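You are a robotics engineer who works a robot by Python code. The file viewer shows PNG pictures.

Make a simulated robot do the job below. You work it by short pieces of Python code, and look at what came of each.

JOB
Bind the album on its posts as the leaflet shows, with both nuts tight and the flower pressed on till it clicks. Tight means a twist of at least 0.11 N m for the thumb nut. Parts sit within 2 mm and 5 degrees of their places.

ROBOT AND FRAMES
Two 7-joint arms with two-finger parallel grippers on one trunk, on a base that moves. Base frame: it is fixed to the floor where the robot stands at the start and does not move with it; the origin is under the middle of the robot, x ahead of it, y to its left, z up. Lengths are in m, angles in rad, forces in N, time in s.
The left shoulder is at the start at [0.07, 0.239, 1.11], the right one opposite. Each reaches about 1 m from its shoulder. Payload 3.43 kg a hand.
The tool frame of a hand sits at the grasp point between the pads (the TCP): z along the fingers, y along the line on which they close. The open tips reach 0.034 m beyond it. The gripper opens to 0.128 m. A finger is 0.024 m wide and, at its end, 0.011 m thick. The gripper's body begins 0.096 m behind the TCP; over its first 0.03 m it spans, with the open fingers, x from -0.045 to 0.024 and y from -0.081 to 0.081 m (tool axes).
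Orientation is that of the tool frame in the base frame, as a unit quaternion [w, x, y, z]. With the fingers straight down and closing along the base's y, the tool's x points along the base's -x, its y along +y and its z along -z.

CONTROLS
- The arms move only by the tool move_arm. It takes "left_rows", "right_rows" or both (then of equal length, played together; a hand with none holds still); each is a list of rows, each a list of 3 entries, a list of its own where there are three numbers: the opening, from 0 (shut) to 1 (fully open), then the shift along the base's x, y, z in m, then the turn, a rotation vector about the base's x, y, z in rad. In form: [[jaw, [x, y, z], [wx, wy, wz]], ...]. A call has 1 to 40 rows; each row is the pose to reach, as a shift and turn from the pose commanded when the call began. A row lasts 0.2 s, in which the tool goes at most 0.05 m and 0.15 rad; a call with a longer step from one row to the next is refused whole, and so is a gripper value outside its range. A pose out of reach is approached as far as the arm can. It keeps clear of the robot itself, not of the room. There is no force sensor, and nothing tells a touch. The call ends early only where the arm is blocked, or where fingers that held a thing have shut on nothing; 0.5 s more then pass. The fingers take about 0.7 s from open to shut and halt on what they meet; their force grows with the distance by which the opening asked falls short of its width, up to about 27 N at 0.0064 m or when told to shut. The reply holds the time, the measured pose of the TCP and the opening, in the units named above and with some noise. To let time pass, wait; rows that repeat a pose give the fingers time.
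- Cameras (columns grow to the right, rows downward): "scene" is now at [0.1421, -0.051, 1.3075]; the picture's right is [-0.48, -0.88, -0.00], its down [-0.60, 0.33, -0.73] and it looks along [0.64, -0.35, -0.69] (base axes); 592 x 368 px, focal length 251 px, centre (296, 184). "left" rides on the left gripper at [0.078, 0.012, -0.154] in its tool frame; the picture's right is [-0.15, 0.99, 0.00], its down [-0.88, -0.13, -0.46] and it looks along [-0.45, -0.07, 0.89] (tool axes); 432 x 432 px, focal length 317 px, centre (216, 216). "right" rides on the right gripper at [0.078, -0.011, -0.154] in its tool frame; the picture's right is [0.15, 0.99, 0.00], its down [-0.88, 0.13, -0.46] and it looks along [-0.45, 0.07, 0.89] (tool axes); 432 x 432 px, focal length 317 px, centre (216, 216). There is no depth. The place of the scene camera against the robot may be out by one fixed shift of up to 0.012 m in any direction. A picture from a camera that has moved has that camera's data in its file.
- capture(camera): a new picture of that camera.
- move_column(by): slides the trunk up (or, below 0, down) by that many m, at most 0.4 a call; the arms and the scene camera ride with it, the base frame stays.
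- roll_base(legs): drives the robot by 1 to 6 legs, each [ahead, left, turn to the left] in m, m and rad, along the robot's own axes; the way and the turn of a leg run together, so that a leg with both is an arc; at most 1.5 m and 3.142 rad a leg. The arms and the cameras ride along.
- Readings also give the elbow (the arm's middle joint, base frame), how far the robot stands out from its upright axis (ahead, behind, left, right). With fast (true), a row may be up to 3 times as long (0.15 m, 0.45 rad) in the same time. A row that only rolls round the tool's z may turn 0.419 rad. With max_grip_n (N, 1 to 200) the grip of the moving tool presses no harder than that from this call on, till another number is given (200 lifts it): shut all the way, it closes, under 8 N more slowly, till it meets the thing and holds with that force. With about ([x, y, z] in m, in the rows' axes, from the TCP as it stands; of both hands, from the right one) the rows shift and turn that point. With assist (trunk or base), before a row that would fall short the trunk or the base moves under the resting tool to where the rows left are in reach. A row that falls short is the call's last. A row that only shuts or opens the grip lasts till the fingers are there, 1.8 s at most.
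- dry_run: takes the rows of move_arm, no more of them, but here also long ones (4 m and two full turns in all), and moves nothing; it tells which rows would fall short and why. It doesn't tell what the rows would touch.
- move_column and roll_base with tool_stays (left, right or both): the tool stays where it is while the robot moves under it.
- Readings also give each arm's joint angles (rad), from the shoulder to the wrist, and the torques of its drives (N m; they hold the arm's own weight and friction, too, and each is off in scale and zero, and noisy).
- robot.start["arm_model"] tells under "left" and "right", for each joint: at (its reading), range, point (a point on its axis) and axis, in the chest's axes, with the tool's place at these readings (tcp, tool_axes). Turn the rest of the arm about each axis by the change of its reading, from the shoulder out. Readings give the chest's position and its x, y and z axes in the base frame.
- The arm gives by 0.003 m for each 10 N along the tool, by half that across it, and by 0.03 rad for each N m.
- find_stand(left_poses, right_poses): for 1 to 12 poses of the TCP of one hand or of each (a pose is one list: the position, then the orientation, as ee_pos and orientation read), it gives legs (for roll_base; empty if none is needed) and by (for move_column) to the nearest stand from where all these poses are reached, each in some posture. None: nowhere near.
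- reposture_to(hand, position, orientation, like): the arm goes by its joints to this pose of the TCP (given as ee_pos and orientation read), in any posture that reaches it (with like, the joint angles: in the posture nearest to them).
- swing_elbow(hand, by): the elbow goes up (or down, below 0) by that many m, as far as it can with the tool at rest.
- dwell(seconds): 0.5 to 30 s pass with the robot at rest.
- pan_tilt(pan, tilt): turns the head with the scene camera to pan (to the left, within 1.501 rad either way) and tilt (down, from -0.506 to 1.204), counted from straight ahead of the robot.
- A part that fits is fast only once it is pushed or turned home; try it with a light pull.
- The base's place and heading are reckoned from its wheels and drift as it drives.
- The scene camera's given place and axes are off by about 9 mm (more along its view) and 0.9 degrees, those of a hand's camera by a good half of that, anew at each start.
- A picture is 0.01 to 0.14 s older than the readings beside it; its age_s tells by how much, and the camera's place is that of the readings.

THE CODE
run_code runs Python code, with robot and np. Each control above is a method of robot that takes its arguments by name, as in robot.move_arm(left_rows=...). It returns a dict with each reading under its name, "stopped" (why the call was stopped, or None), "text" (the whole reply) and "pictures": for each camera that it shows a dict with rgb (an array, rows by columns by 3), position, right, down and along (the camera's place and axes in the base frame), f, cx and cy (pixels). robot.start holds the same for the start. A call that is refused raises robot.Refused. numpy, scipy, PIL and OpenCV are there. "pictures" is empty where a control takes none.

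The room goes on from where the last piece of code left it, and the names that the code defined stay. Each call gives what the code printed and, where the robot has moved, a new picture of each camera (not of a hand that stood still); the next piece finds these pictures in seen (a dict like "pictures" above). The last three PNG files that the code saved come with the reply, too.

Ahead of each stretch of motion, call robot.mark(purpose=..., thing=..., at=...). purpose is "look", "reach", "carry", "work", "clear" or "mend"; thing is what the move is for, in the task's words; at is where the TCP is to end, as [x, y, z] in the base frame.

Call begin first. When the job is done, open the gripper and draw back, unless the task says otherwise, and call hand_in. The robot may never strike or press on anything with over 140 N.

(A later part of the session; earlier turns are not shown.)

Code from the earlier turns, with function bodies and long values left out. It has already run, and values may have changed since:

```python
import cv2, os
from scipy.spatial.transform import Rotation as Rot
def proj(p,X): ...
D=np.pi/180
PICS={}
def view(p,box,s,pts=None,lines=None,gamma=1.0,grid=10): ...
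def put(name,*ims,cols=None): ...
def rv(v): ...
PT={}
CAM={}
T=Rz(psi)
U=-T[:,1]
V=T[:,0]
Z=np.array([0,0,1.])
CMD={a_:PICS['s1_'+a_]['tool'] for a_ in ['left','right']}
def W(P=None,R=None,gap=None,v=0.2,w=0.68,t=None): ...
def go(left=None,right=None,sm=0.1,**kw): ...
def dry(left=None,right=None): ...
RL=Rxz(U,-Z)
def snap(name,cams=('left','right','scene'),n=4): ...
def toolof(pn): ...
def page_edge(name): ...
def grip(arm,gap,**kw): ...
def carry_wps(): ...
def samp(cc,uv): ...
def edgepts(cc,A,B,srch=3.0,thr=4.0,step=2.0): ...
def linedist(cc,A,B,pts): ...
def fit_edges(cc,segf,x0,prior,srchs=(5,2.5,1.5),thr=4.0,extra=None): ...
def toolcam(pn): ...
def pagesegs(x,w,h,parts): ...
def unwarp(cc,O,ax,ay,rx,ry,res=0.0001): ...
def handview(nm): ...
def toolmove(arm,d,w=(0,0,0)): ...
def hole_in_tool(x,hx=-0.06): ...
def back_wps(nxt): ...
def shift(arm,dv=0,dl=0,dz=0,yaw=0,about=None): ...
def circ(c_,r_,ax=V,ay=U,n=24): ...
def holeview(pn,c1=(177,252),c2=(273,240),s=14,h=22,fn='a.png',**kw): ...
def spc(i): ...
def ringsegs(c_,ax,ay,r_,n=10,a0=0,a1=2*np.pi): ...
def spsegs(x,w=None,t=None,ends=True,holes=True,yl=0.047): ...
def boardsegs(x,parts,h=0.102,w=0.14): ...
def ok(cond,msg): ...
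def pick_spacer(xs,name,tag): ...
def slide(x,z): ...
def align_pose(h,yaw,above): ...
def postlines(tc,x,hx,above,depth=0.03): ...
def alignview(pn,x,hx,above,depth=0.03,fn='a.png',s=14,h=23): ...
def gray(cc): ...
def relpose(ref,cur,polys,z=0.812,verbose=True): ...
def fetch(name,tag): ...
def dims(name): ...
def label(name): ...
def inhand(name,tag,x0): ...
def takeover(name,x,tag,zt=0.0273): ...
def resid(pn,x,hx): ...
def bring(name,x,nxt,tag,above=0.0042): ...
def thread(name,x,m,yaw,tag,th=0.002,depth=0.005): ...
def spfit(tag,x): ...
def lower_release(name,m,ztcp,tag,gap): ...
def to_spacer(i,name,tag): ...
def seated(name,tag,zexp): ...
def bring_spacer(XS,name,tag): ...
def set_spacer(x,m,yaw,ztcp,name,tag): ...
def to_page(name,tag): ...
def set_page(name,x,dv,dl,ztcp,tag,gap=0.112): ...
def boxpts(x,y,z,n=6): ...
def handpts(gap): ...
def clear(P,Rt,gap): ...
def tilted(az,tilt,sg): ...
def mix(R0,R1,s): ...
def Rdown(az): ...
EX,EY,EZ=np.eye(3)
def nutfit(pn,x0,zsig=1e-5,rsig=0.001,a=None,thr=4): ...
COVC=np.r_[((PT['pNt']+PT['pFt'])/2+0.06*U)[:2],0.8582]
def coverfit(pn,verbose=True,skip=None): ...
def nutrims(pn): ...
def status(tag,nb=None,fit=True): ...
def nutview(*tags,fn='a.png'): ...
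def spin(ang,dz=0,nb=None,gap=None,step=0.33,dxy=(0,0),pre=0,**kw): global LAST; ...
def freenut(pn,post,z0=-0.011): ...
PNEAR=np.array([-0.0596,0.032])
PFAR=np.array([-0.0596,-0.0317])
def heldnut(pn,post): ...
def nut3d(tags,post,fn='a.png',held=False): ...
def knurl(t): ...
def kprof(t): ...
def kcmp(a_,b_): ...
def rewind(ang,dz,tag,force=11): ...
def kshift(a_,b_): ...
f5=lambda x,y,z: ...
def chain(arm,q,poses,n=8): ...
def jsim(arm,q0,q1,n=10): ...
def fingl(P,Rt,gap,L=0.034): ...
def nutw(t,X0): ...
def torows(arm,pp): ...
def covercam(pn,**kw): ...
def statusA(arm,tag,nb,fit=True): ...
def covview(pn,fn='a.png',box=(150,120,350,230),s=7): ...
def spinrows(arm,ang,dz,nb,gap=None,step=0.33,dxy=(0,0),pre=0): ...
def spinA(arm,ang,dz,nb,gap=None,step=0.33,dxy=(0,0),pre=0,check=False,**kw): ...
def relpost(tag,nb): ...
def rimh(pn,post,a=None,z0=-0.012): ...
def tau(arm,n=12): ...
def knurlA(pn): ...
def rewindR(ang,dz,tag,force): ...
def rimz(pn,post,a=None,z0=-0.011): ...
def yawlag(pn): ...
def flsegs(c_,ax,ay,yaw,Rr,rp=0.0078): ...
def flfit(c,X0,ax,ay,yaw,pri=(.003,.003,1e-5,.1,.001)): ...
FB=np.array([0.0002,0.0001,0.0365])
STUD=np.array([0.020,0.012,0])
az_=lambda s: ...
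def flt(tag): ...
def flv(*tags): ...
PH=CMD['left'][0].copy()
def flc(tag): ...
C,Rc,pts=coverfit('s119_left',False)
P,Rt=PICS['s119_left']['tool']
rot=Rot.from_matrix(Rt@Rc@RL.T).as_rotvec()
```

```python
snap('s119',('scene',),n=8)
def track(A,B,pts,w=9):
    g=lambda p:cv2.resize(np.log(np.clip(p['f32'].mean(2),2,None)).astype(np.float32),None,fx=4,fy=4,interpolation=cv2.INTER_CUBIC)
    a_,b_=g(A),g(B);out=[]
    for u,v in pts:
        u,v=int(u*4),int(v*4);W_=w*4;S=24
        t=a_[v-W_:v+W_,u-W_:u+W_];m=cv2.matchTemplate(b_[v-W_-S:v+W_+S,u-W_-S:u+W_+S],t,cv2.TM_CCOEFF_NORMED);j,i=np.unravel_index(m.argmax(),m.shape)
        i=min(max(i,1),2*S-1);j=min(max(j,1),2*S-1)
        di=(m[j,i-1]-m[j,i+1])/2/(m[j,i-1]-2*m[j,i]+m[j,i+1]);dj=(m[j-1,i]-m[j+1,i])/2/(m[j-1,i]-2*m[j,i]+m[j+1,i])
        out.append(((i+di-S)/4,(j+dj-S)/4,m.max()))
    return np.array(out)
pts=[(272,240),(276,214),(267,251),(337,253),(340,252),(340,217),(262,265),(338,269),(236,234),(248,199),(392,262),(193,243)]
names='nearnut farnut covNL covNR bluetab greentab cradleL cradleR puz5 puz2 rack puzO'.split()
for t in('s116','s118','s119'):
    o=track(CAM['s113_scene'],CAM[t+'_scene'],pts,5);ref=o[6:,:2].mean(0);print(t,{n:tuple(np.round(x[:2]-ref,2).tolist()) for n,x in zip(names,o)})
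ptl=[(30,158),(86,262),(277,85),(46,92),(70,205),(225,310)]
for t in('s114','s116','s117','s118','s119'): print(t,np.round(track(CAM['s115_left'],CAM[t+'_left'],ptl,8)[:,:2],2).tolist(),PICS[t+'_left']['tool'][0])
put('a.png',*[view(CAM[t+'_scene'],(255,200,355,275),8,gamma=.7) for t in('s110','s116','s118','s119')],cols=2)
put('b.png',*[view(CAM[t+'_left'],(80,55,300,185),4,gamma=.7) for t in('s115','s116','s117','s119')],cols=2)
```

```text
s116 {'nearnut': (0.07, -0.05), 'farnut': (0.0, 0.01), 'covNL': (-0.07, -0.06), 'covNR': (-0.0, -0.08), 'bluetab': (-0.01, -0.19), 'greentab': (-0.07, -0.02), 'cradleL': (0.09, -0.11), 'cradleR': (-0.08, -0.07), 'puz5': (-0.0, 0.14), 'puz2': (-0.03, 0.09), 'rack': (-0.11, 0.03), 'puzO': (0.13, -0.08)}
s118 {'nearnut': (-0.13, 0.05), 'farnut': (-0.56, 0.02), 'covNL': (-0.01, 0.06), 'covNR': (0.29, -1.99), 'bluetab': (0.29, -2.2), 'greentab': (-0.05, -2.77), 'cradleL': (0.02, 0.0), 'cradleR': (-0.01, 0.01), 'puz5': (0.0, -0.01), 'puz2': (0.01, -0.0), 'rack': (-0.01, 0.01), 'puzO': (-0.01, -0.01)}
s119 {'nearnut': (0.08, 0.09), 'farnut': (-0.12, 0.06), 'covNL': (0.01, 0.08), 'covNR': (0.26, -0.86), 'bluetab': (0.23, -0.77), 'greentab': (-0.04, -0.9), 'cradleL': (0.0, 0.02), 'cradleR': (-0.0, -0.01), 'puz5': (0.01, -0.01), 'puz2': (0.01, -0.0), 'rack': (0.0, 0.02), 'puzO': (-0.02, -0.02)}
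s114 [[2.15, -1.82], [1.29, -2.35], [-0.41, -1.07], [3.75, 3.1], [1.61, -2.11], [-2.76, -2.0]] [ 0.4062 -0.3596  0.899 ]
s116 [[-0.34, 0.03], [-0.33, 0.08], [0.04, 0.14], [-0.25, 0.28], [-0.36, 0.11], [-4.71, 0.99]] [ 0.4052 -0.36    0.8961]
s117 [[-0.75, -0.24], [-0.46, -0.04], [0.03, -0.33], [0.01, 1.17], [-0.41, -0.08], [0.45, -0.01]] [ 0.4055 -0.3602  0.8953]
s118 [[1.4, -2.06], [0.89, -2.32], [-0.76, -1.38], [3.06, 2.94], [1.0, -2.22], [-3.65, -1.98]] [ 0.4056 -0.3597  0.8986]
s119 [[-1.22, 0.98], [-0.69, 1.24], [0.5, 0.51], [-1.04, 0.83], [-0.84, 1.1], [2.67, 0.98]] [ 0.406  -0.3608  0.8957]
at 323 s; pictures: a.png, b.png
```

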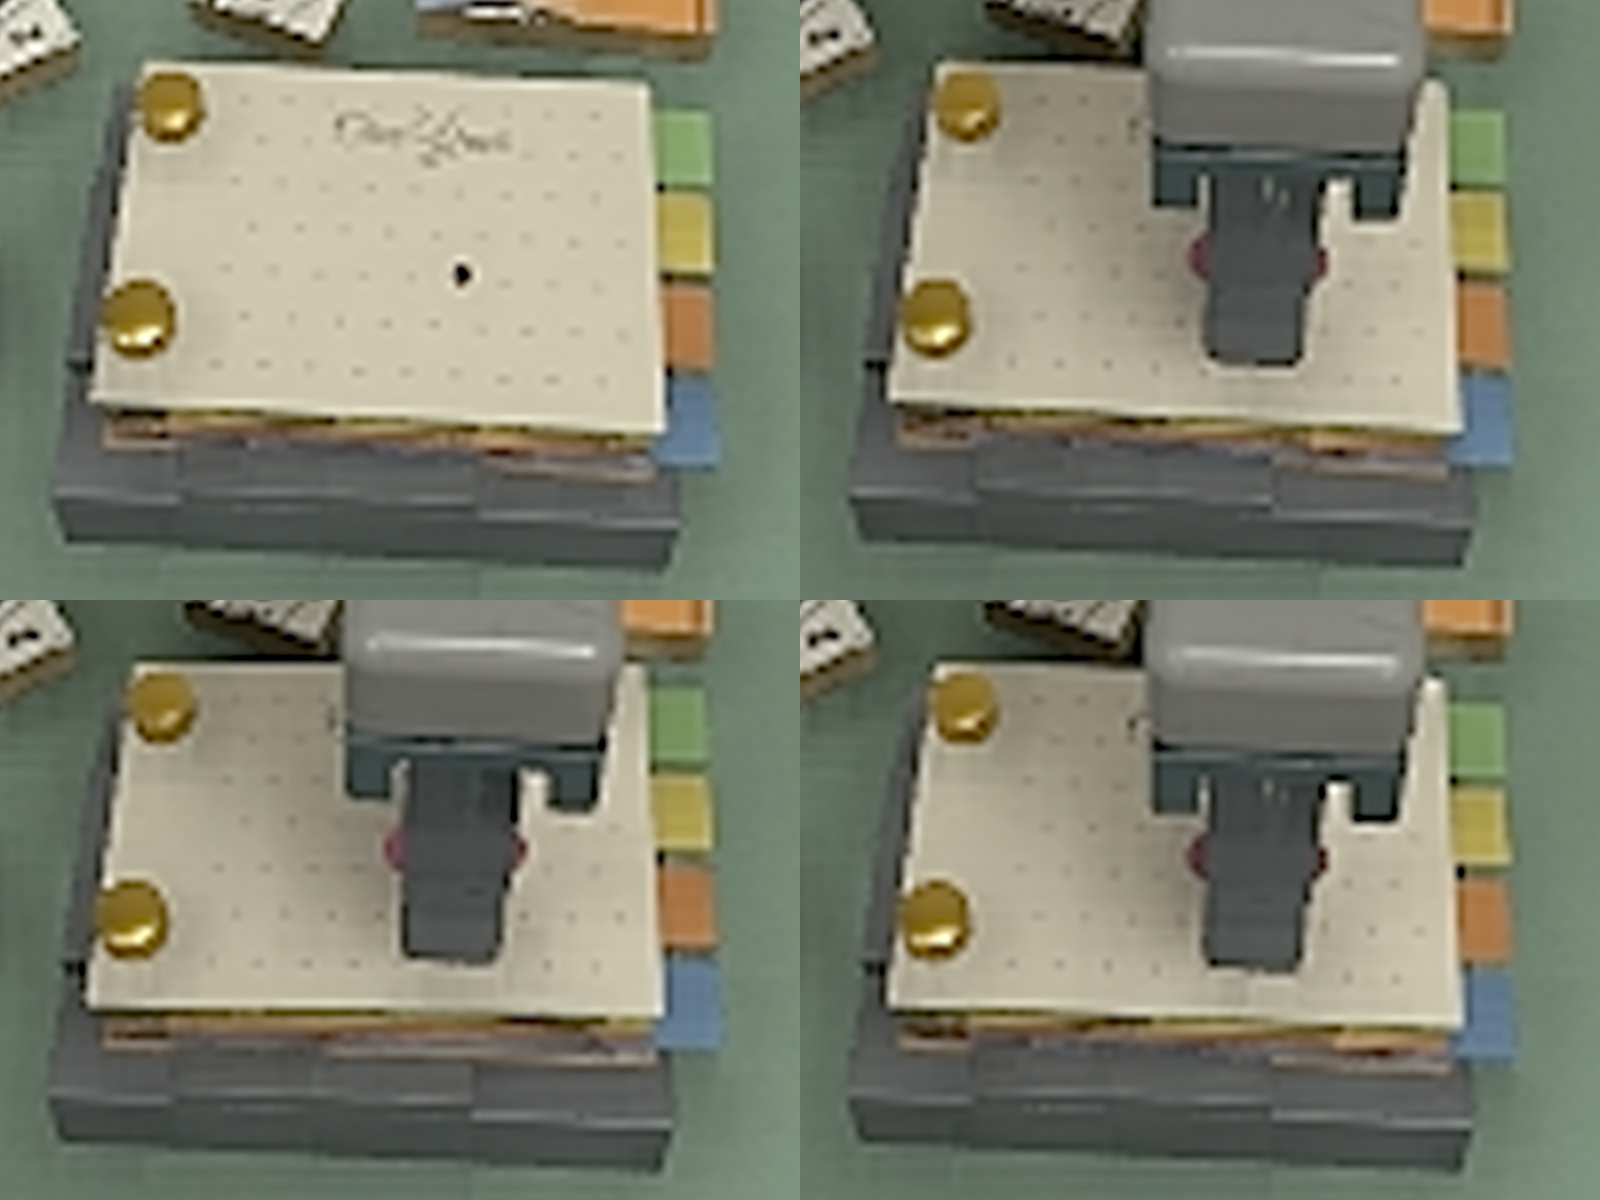

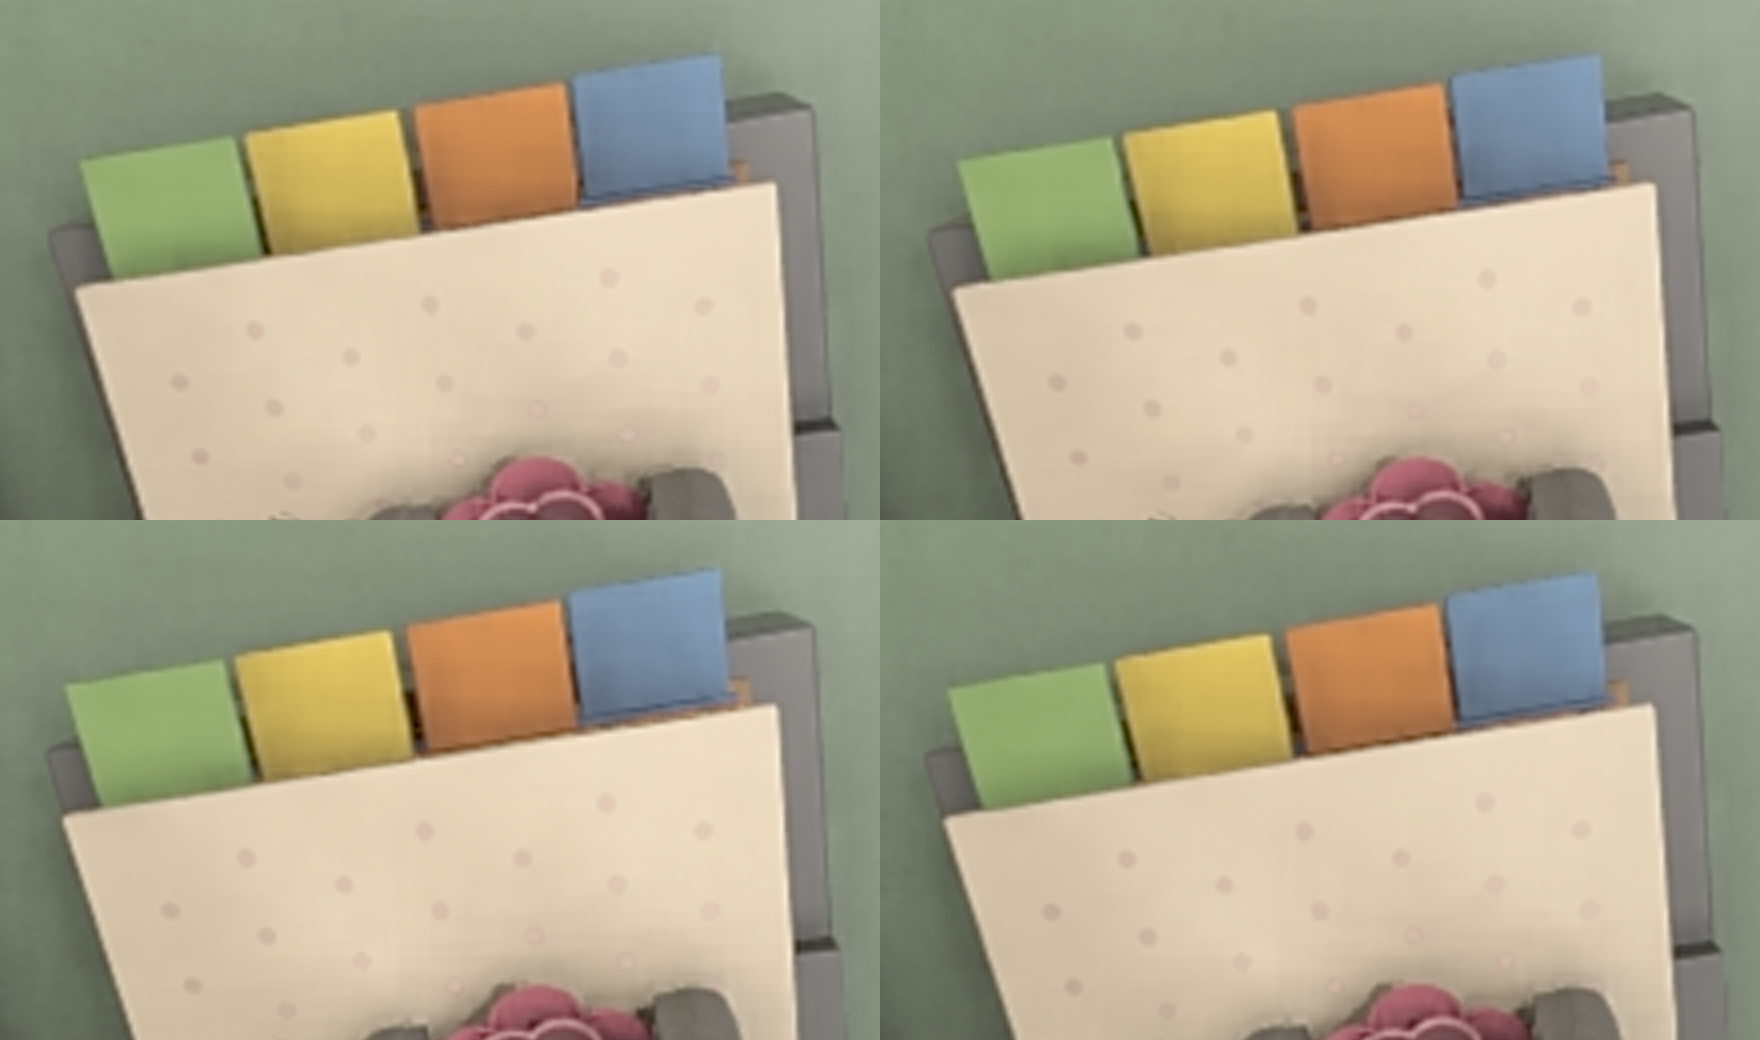

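```python
go(left=[W(PH-0.0032*Z,v=0.008)])
b_=statusA('left','s120',FB,fit=False);flc('s120');snap('s120',('scene',),n=8)
C,Rc,pp_=coverfit('s120_left',False);P,Rt=PICS['s120_left']['tool'];rot=Rot.from_matrix(Rt@Rc@RL.T).as_rotvec();print('cover shift',(P+Rt@C-COVC)@T*1e3,'rot',rot*1e3)
o=track(CAM['s113_scene'],CAM['s120_scene'],pts,5);ref=o[6:,:2].mean(0);print({n:tuple(np.round(x[:2]-ref,2).tolist()) for n,x in zip(names,o)})
```

```text
t 323.4 stopped None chest z 1.1141
left pos [ 0.4062 -0.3612  0.8925] err mm [-1.7  0.8  1.7] rot mrad [3.  2.6 1.6] gap 0.0334 
   q [1.906, 0.134, -1.855, 2.129, -1.401, 1.203, 0.22] tau [23.92, 1.62, 4.33, -0.48, 0.37, -0.48, 0.0] elbow [0.4775, -0.0493, 1.2479]
cover s120_left dots 17 err 0.09 dx [ 0.2 -0.6  0.4 -1.   0.1 -2.1] sd [0.04 0.05 0.16 2.15 2.62 0.85]
grip point in cover frame [20.04 11.95  1.9 ] minus cmd [-0.72  2.31 -2.  ] tilt [-2.6  1.6] yaw vs cmd 1.6 gap 0.0334 tau [23.92, 1.62, 4.33, -0.48, 0.37, -0.48, 0.0]
s120 [ 0.02    0.0119 -0.0079] yaw 0.3 R 17.99
cover shift [ 0.6072 -0.2416 -0.4334] rot [-0.0148  0.9711  2.067 ]
{'nearnut': (0.04, 0.07), 'farnut': (-0.17, 0.08), 'covNL': (-0.02, 0.1), 'covNR': (0.1, -0.34), 'bluetab': (0.02, -0.38), 'greentab': (-0.19, -0.49), 'cradleL': (0.05, -0.0), 'cradleR': (-0.03, -0.04), 'puz5': (0.0, 0.02), 'puz2': (0.01, 0.01), 'rack': (-0.04, 0.01), 'puzO': (0.01, 0.01)}
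at 323 s; pictures: scene
```

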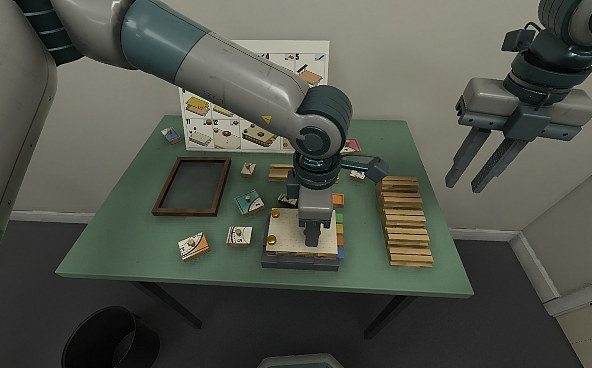

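```python
P0,R0=CMD['left'];PL=np.array([0.43,-0.06,1.02])
wl=[W(P0+0.05*Z,v=0.1),W(np.array([0.415,-0.26,0.995])),W(PL)]
r=dry(left=wl);ok('every row' in r['text'],'dry')
robot.mark(purpose='clear',thing='flower',at=list(map(float,PL)))
grip('left',0.05,quiet=True,max_grip_n=200)
b_=statusA('left','s121',FB,fit=False);flc('s121')
go(left=wl)
snap('s122',n=8)
o=track(CAM['s110_scene'],CAM['s122_scene'],pts,5);ref=o[6:,:2].mean(0);print({n:tuple(np.round(x[:2]-ref,2).tolist()) for n,x in zip(names,o)})
sc=CAM['s122_scene']
put('a.png',view(sc,(250,195,360,278),9,gamma=.8),view(sc,(272,113,327,155),18))
put('b.png',view(CAM['s121_left'],(70,50,340,340),4,gamma=.8))
first=[k for k in CAM if k.endswith('_scene')];print(first[:6])
put('c.png',view(CAM[first[1]],(40,90,490,310),3),view(sc,(40,90,490,310),3),cols=1)
```

```text
13 rows: every row is in reach
cover s121_left dots 17 err 0.07 dx [-1.1 -1.6 -0.3 -0.4 -0.1 -5.2] sd [0.04 0.05 0.17 2.23 2.68 0.88]
grip point in cover frame [19.76 13.32  2.36] minus cmd [-1.01  3.69 -1.54] tilt [-2.6  0.7] yaw vs cmd -2.4 gap 0.0493 tau [24.4, 2.71, 4.63, -1.12, -0.1, -0.52, -0.02]
s121 [ 0.02    0.0119 -0.008 ] yaw -0.0 R 17.99
t 327.5 stopped None chest z 1.1146
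left pos [ 0.4275 -0.0577  1.0207] err mm [-2.5  2.3  0.7] rot mrad [3.  2.6 1.6] gap 0.0497 
   q [2.135, 0.963, -1.796, 2.293, -1.175, 1.552, -0.408] tau [20.03, -6.68, 4.46, -1.23, 0.4, -0.55, 0.08] elbow [0.3031, 0.2575, 1.2526]
{'nearnut': (0.3, 0.06), 'farnut': (-0.17, 0.07), 'covNL': (0.43, -0.02), 'covNR': (0.08, -0.97), 'bluetab': (0.02, -1.01), 'greentab': (-0.56, -0.87), 'cradleL': (0.07, -0.07), 'cradleR': (-0.17, -0.05), 'puz5': (0.01, 0.13), 'puz2': (0.21, 0.01), 'rack': (-0.18, -0.01), 'puzO': (0.06, -0.01)}
['s0_scene', 's1_scene', 's2_scene', 's3_scene', 's4_scene', 's6_scene']
at 328 s; pictures: scene, left, a.png, b.png, c.png
```

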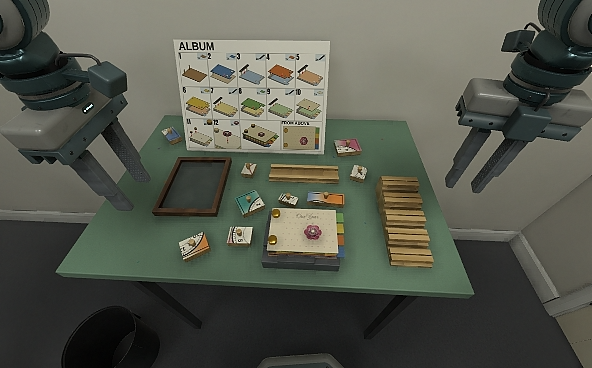

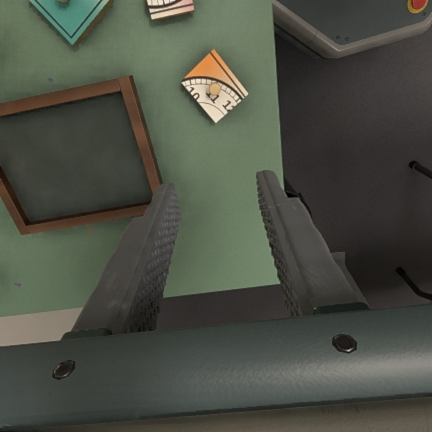

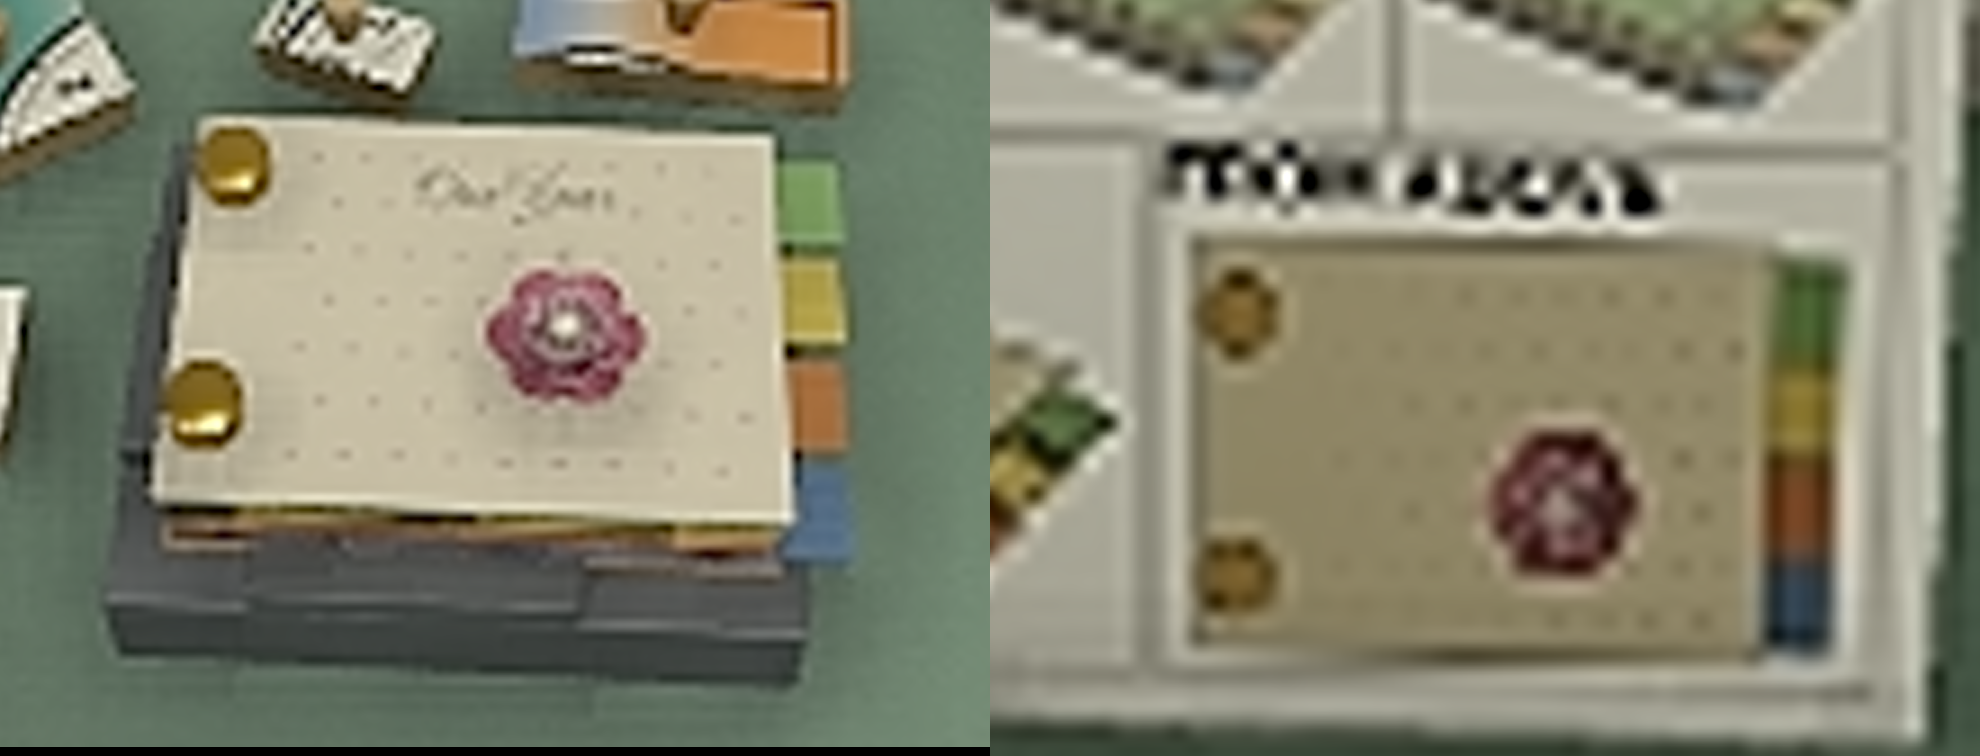

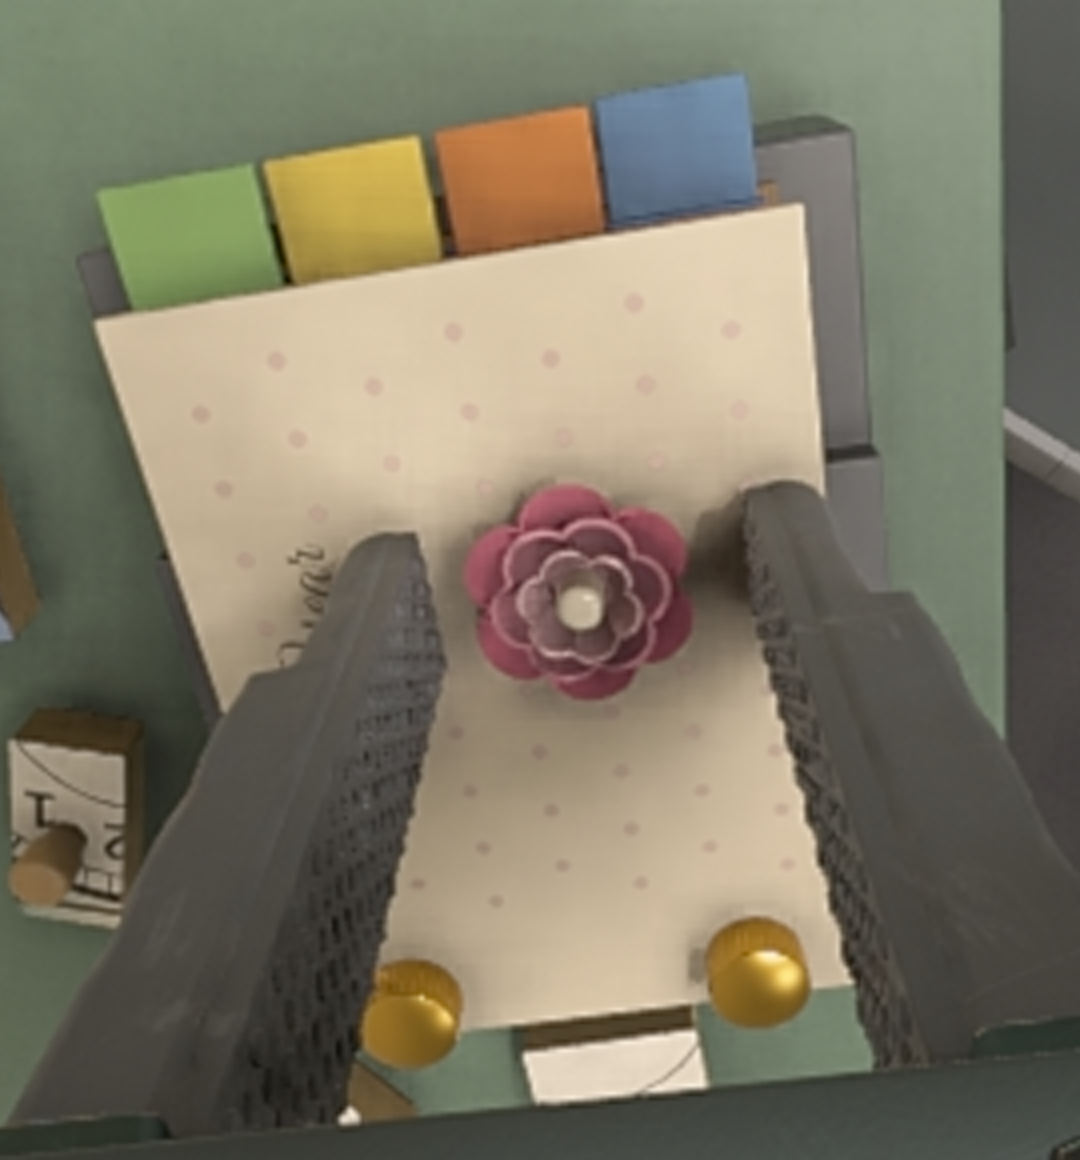

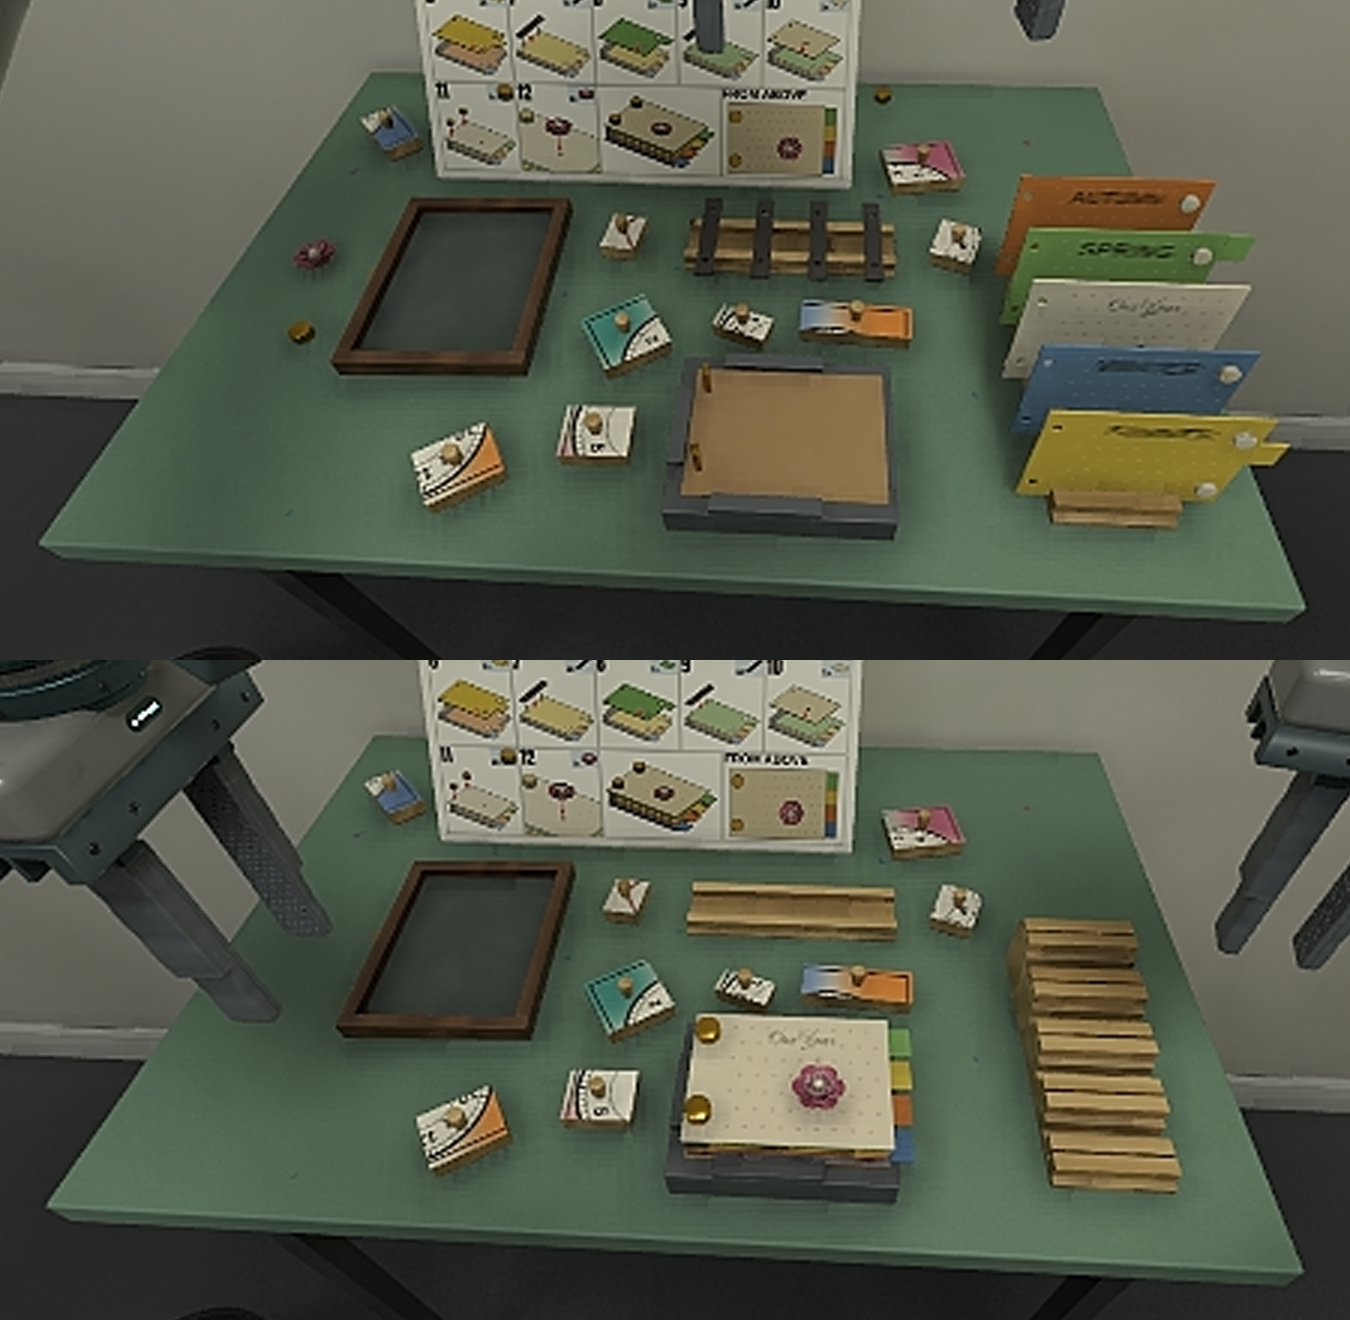

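```python
cc,C,Rc,pp_=covercam('s121_left');P,Rt=PICS['s121_left']['tool'];print('cover shift mm',(P+Rt@C-COVC)@T*1e3,'rot deg',Rot.from_matrix(Rt@Rc@RL.T).as_rotvec()/D)
rimh('s121_left',[-0.0598,-0.032],z0=-0.0096);rimh('s121_left',[-0.0598,0.0317],z0=-0.0096)
o=track(CAM['s77_scene'],CAM['s122_scene'],pts,5);ref=o[6:8,:2].mean(0);print({n:tuple(np.round(x[:2]-ref,2).tolist()) for n,x in zip(names,o)})
put('a.png',view(cc,(150,265,285,325),10,gamma=.8,lines=[proj(cc,circ(np.r_[p,z],0.009,EX,EY)) for z in(0,-0.0096) for p in (PNEAR,PFAR)]),view(CAM['s122_right'],(0,100,100,240),5),cols=2)
```

```text
cover s121_left dots 17 err 0.07 dx [-1.1 -1.6 -0.3 -0.4 -0.1 -5.2] sd [0.04 0.05 0.17 2.23 2.68 0.88]
cover shift mm [1.5716 1.0697 0.3132] rot deg [0.0074 0.0213 0.299 ]
s121_left rim [-59.8  -32.62  -9.43   8.81]
s121_left rim [-59.8   31.6   -9.59   8.76]
{'nearnut': (0.27, 0.11), 'farnut': (3.17, 0.8), 'covNL': (0.61, -0.0), 'covNR': (-0.65, -0.88), 'bluetab': (-0.72, -0.84), 'greentab': (-0.47, -0.25), 'cradleL': (0.37, 0.03), 'cradleR': (-0.37, -0.03), 'puz5': (0.89, -1.78), 'puz2': (-0.02, 0.88), 'rack': (-0.68, -0.14), 'puzO': (0.89, -0.01)}
at 328 s; pictures: none, as the robot has not moved
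```

```python
print({k:np.round(v,4) for k,v in PT.items() if abs(v[0]-0.42)<0.1 and abs(v[1]+0.35)<0.11})
ims=[];zc=None
cand=[v[2] for k,v in PT.items() if abs(v[0]-0.42)<0.1 and abs(v[1]+0.35)<0.11 and 0.81<v[2]<0.835];zc=np.median(cand) if cand else 0.825;print(zc)
h=0.8588-zc;U_={}
for t in('s53','s56','s113','s115','s120','s121'):
    cc=covercam(t+'_left',verbose=False)[0];im=unwarp(cc,np.array([0,0,h]),EX,EY,(0.0,0.095),(0.04,0.075),0.0001).copy()
    for y in(100,200,300): im[y,::4]=(255,0,255)
    for x in range(100,950,100): im[::4,x]=(255,0,255)
    cv2.putText(im,t,(5,340),0,0.8,(255,255,0),2);ims.append(im)
put('a.png',*ims,cols=2)
ims=[]
for t in('s1','s77','s110','s122'):
    ims.append(unwarp(CAM[t+'_scene'],np.r_[COVC[:2],zc+0.003],U,-V,(-0.095,0.095),(0.02,0.09),0.0002))
put('b.png',*ims,cols=2)
```

```text
{'bNL': array([ 0.3767, -0.2679,  0.8332]), 'bNR': array([ 0.3614, -0.4062,  0.8332]), 'bFR': array([ 0.4629, -0.4177,  0.8331]), 'bFL': array([ 0.4779, -0.2788,  0.8332]), 'pNb': array([ 0.3947, -0.2795,  0.8335]), 'pNt': array([ 0.3946, -0.2796,  0.8647]), 'pFb': array([ 0.4583, -0.2865,  0.8334]), 'pFt': array([ 0.4581, -0.2865,  0.8647]), 'cNL': array([ 0.3663, -0.2543,  0.8298]), 'cNR': array([ 0.3488, -0.4102,  0.8298]), 'cFR': array([ 0.4739, -0.4249,  0.8298]), 'cFL': array([ 0.4913, -0.2683,  0.8297])}
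0.833150037019738
at 328 s; pictures: a.png, b.png
```

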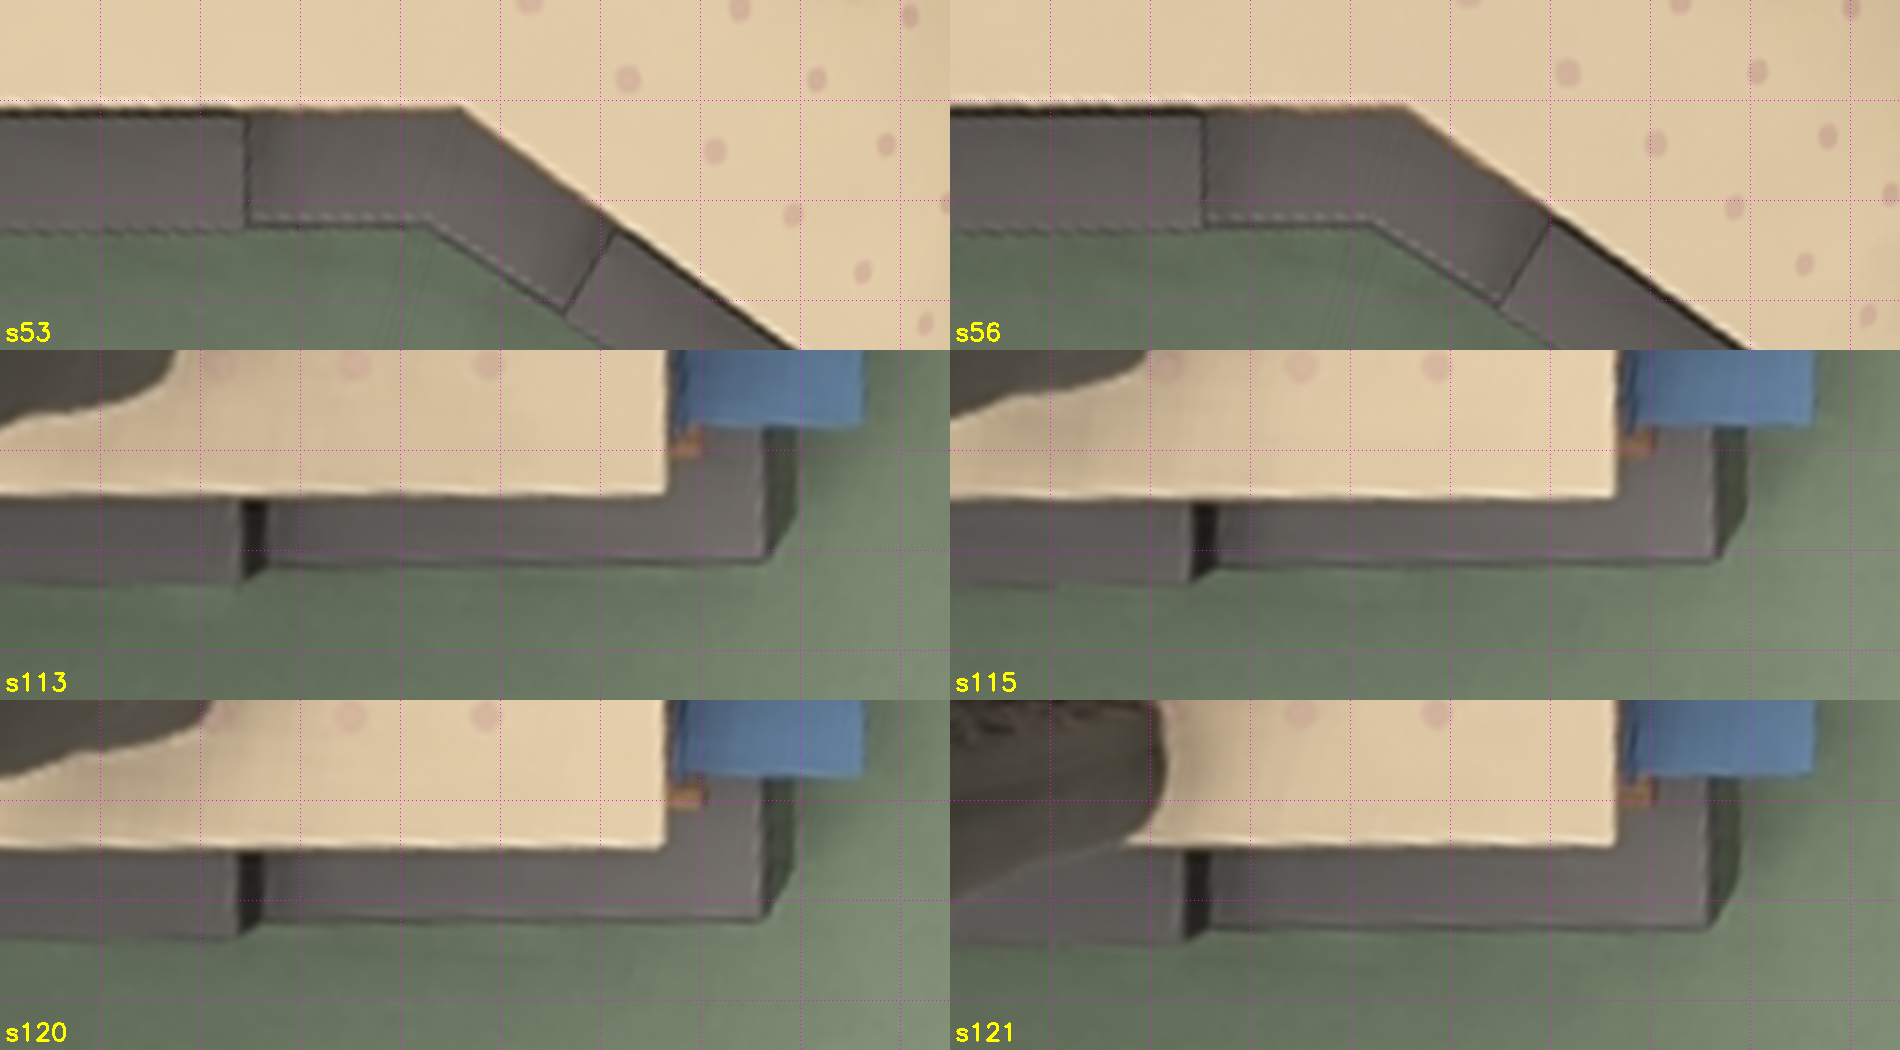

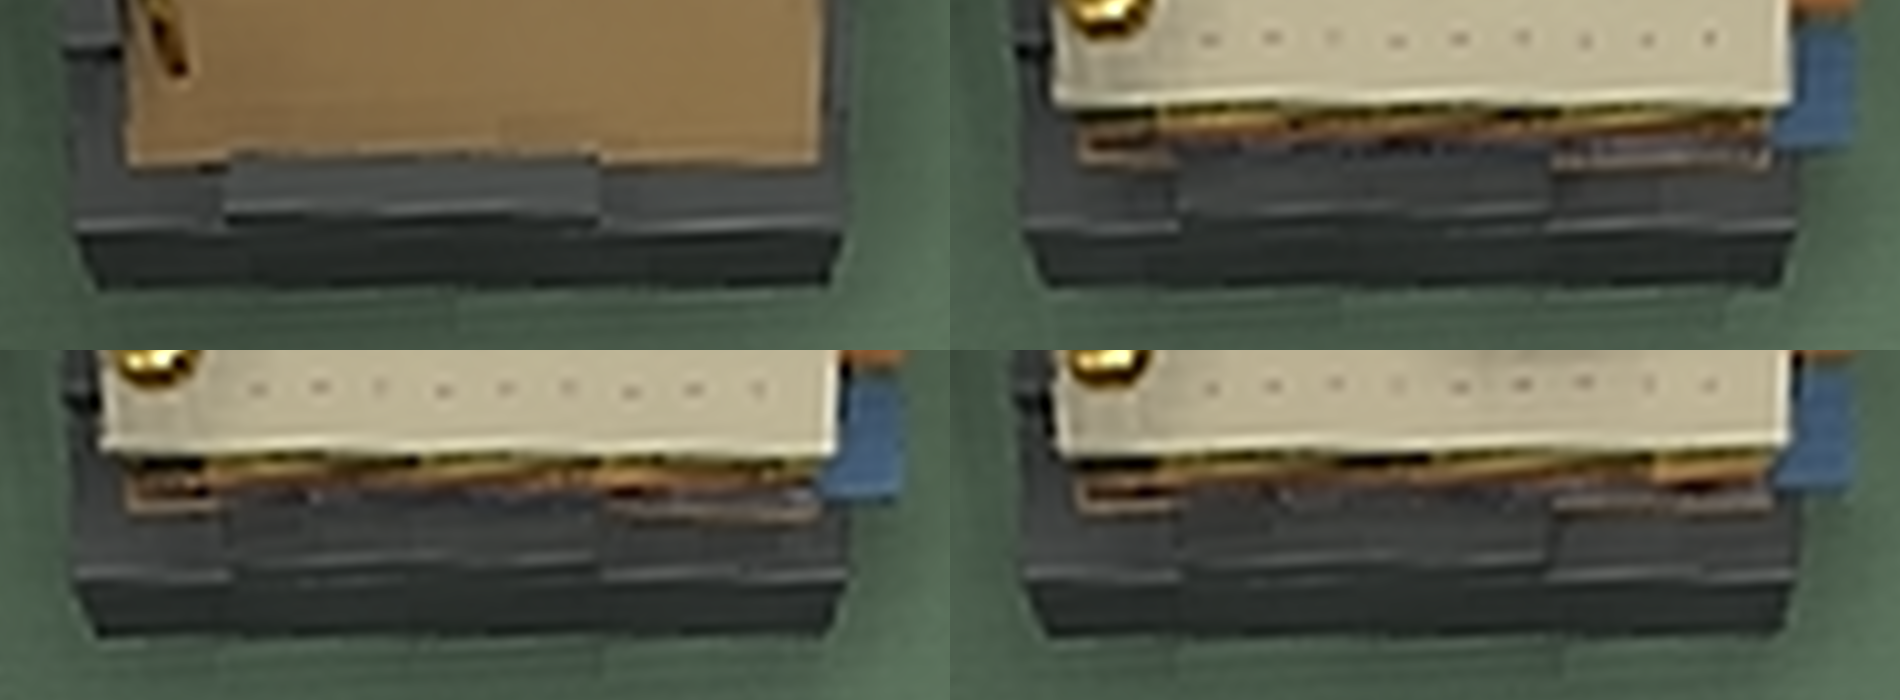

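Request:
hand_in()

```text
Handed in.
```

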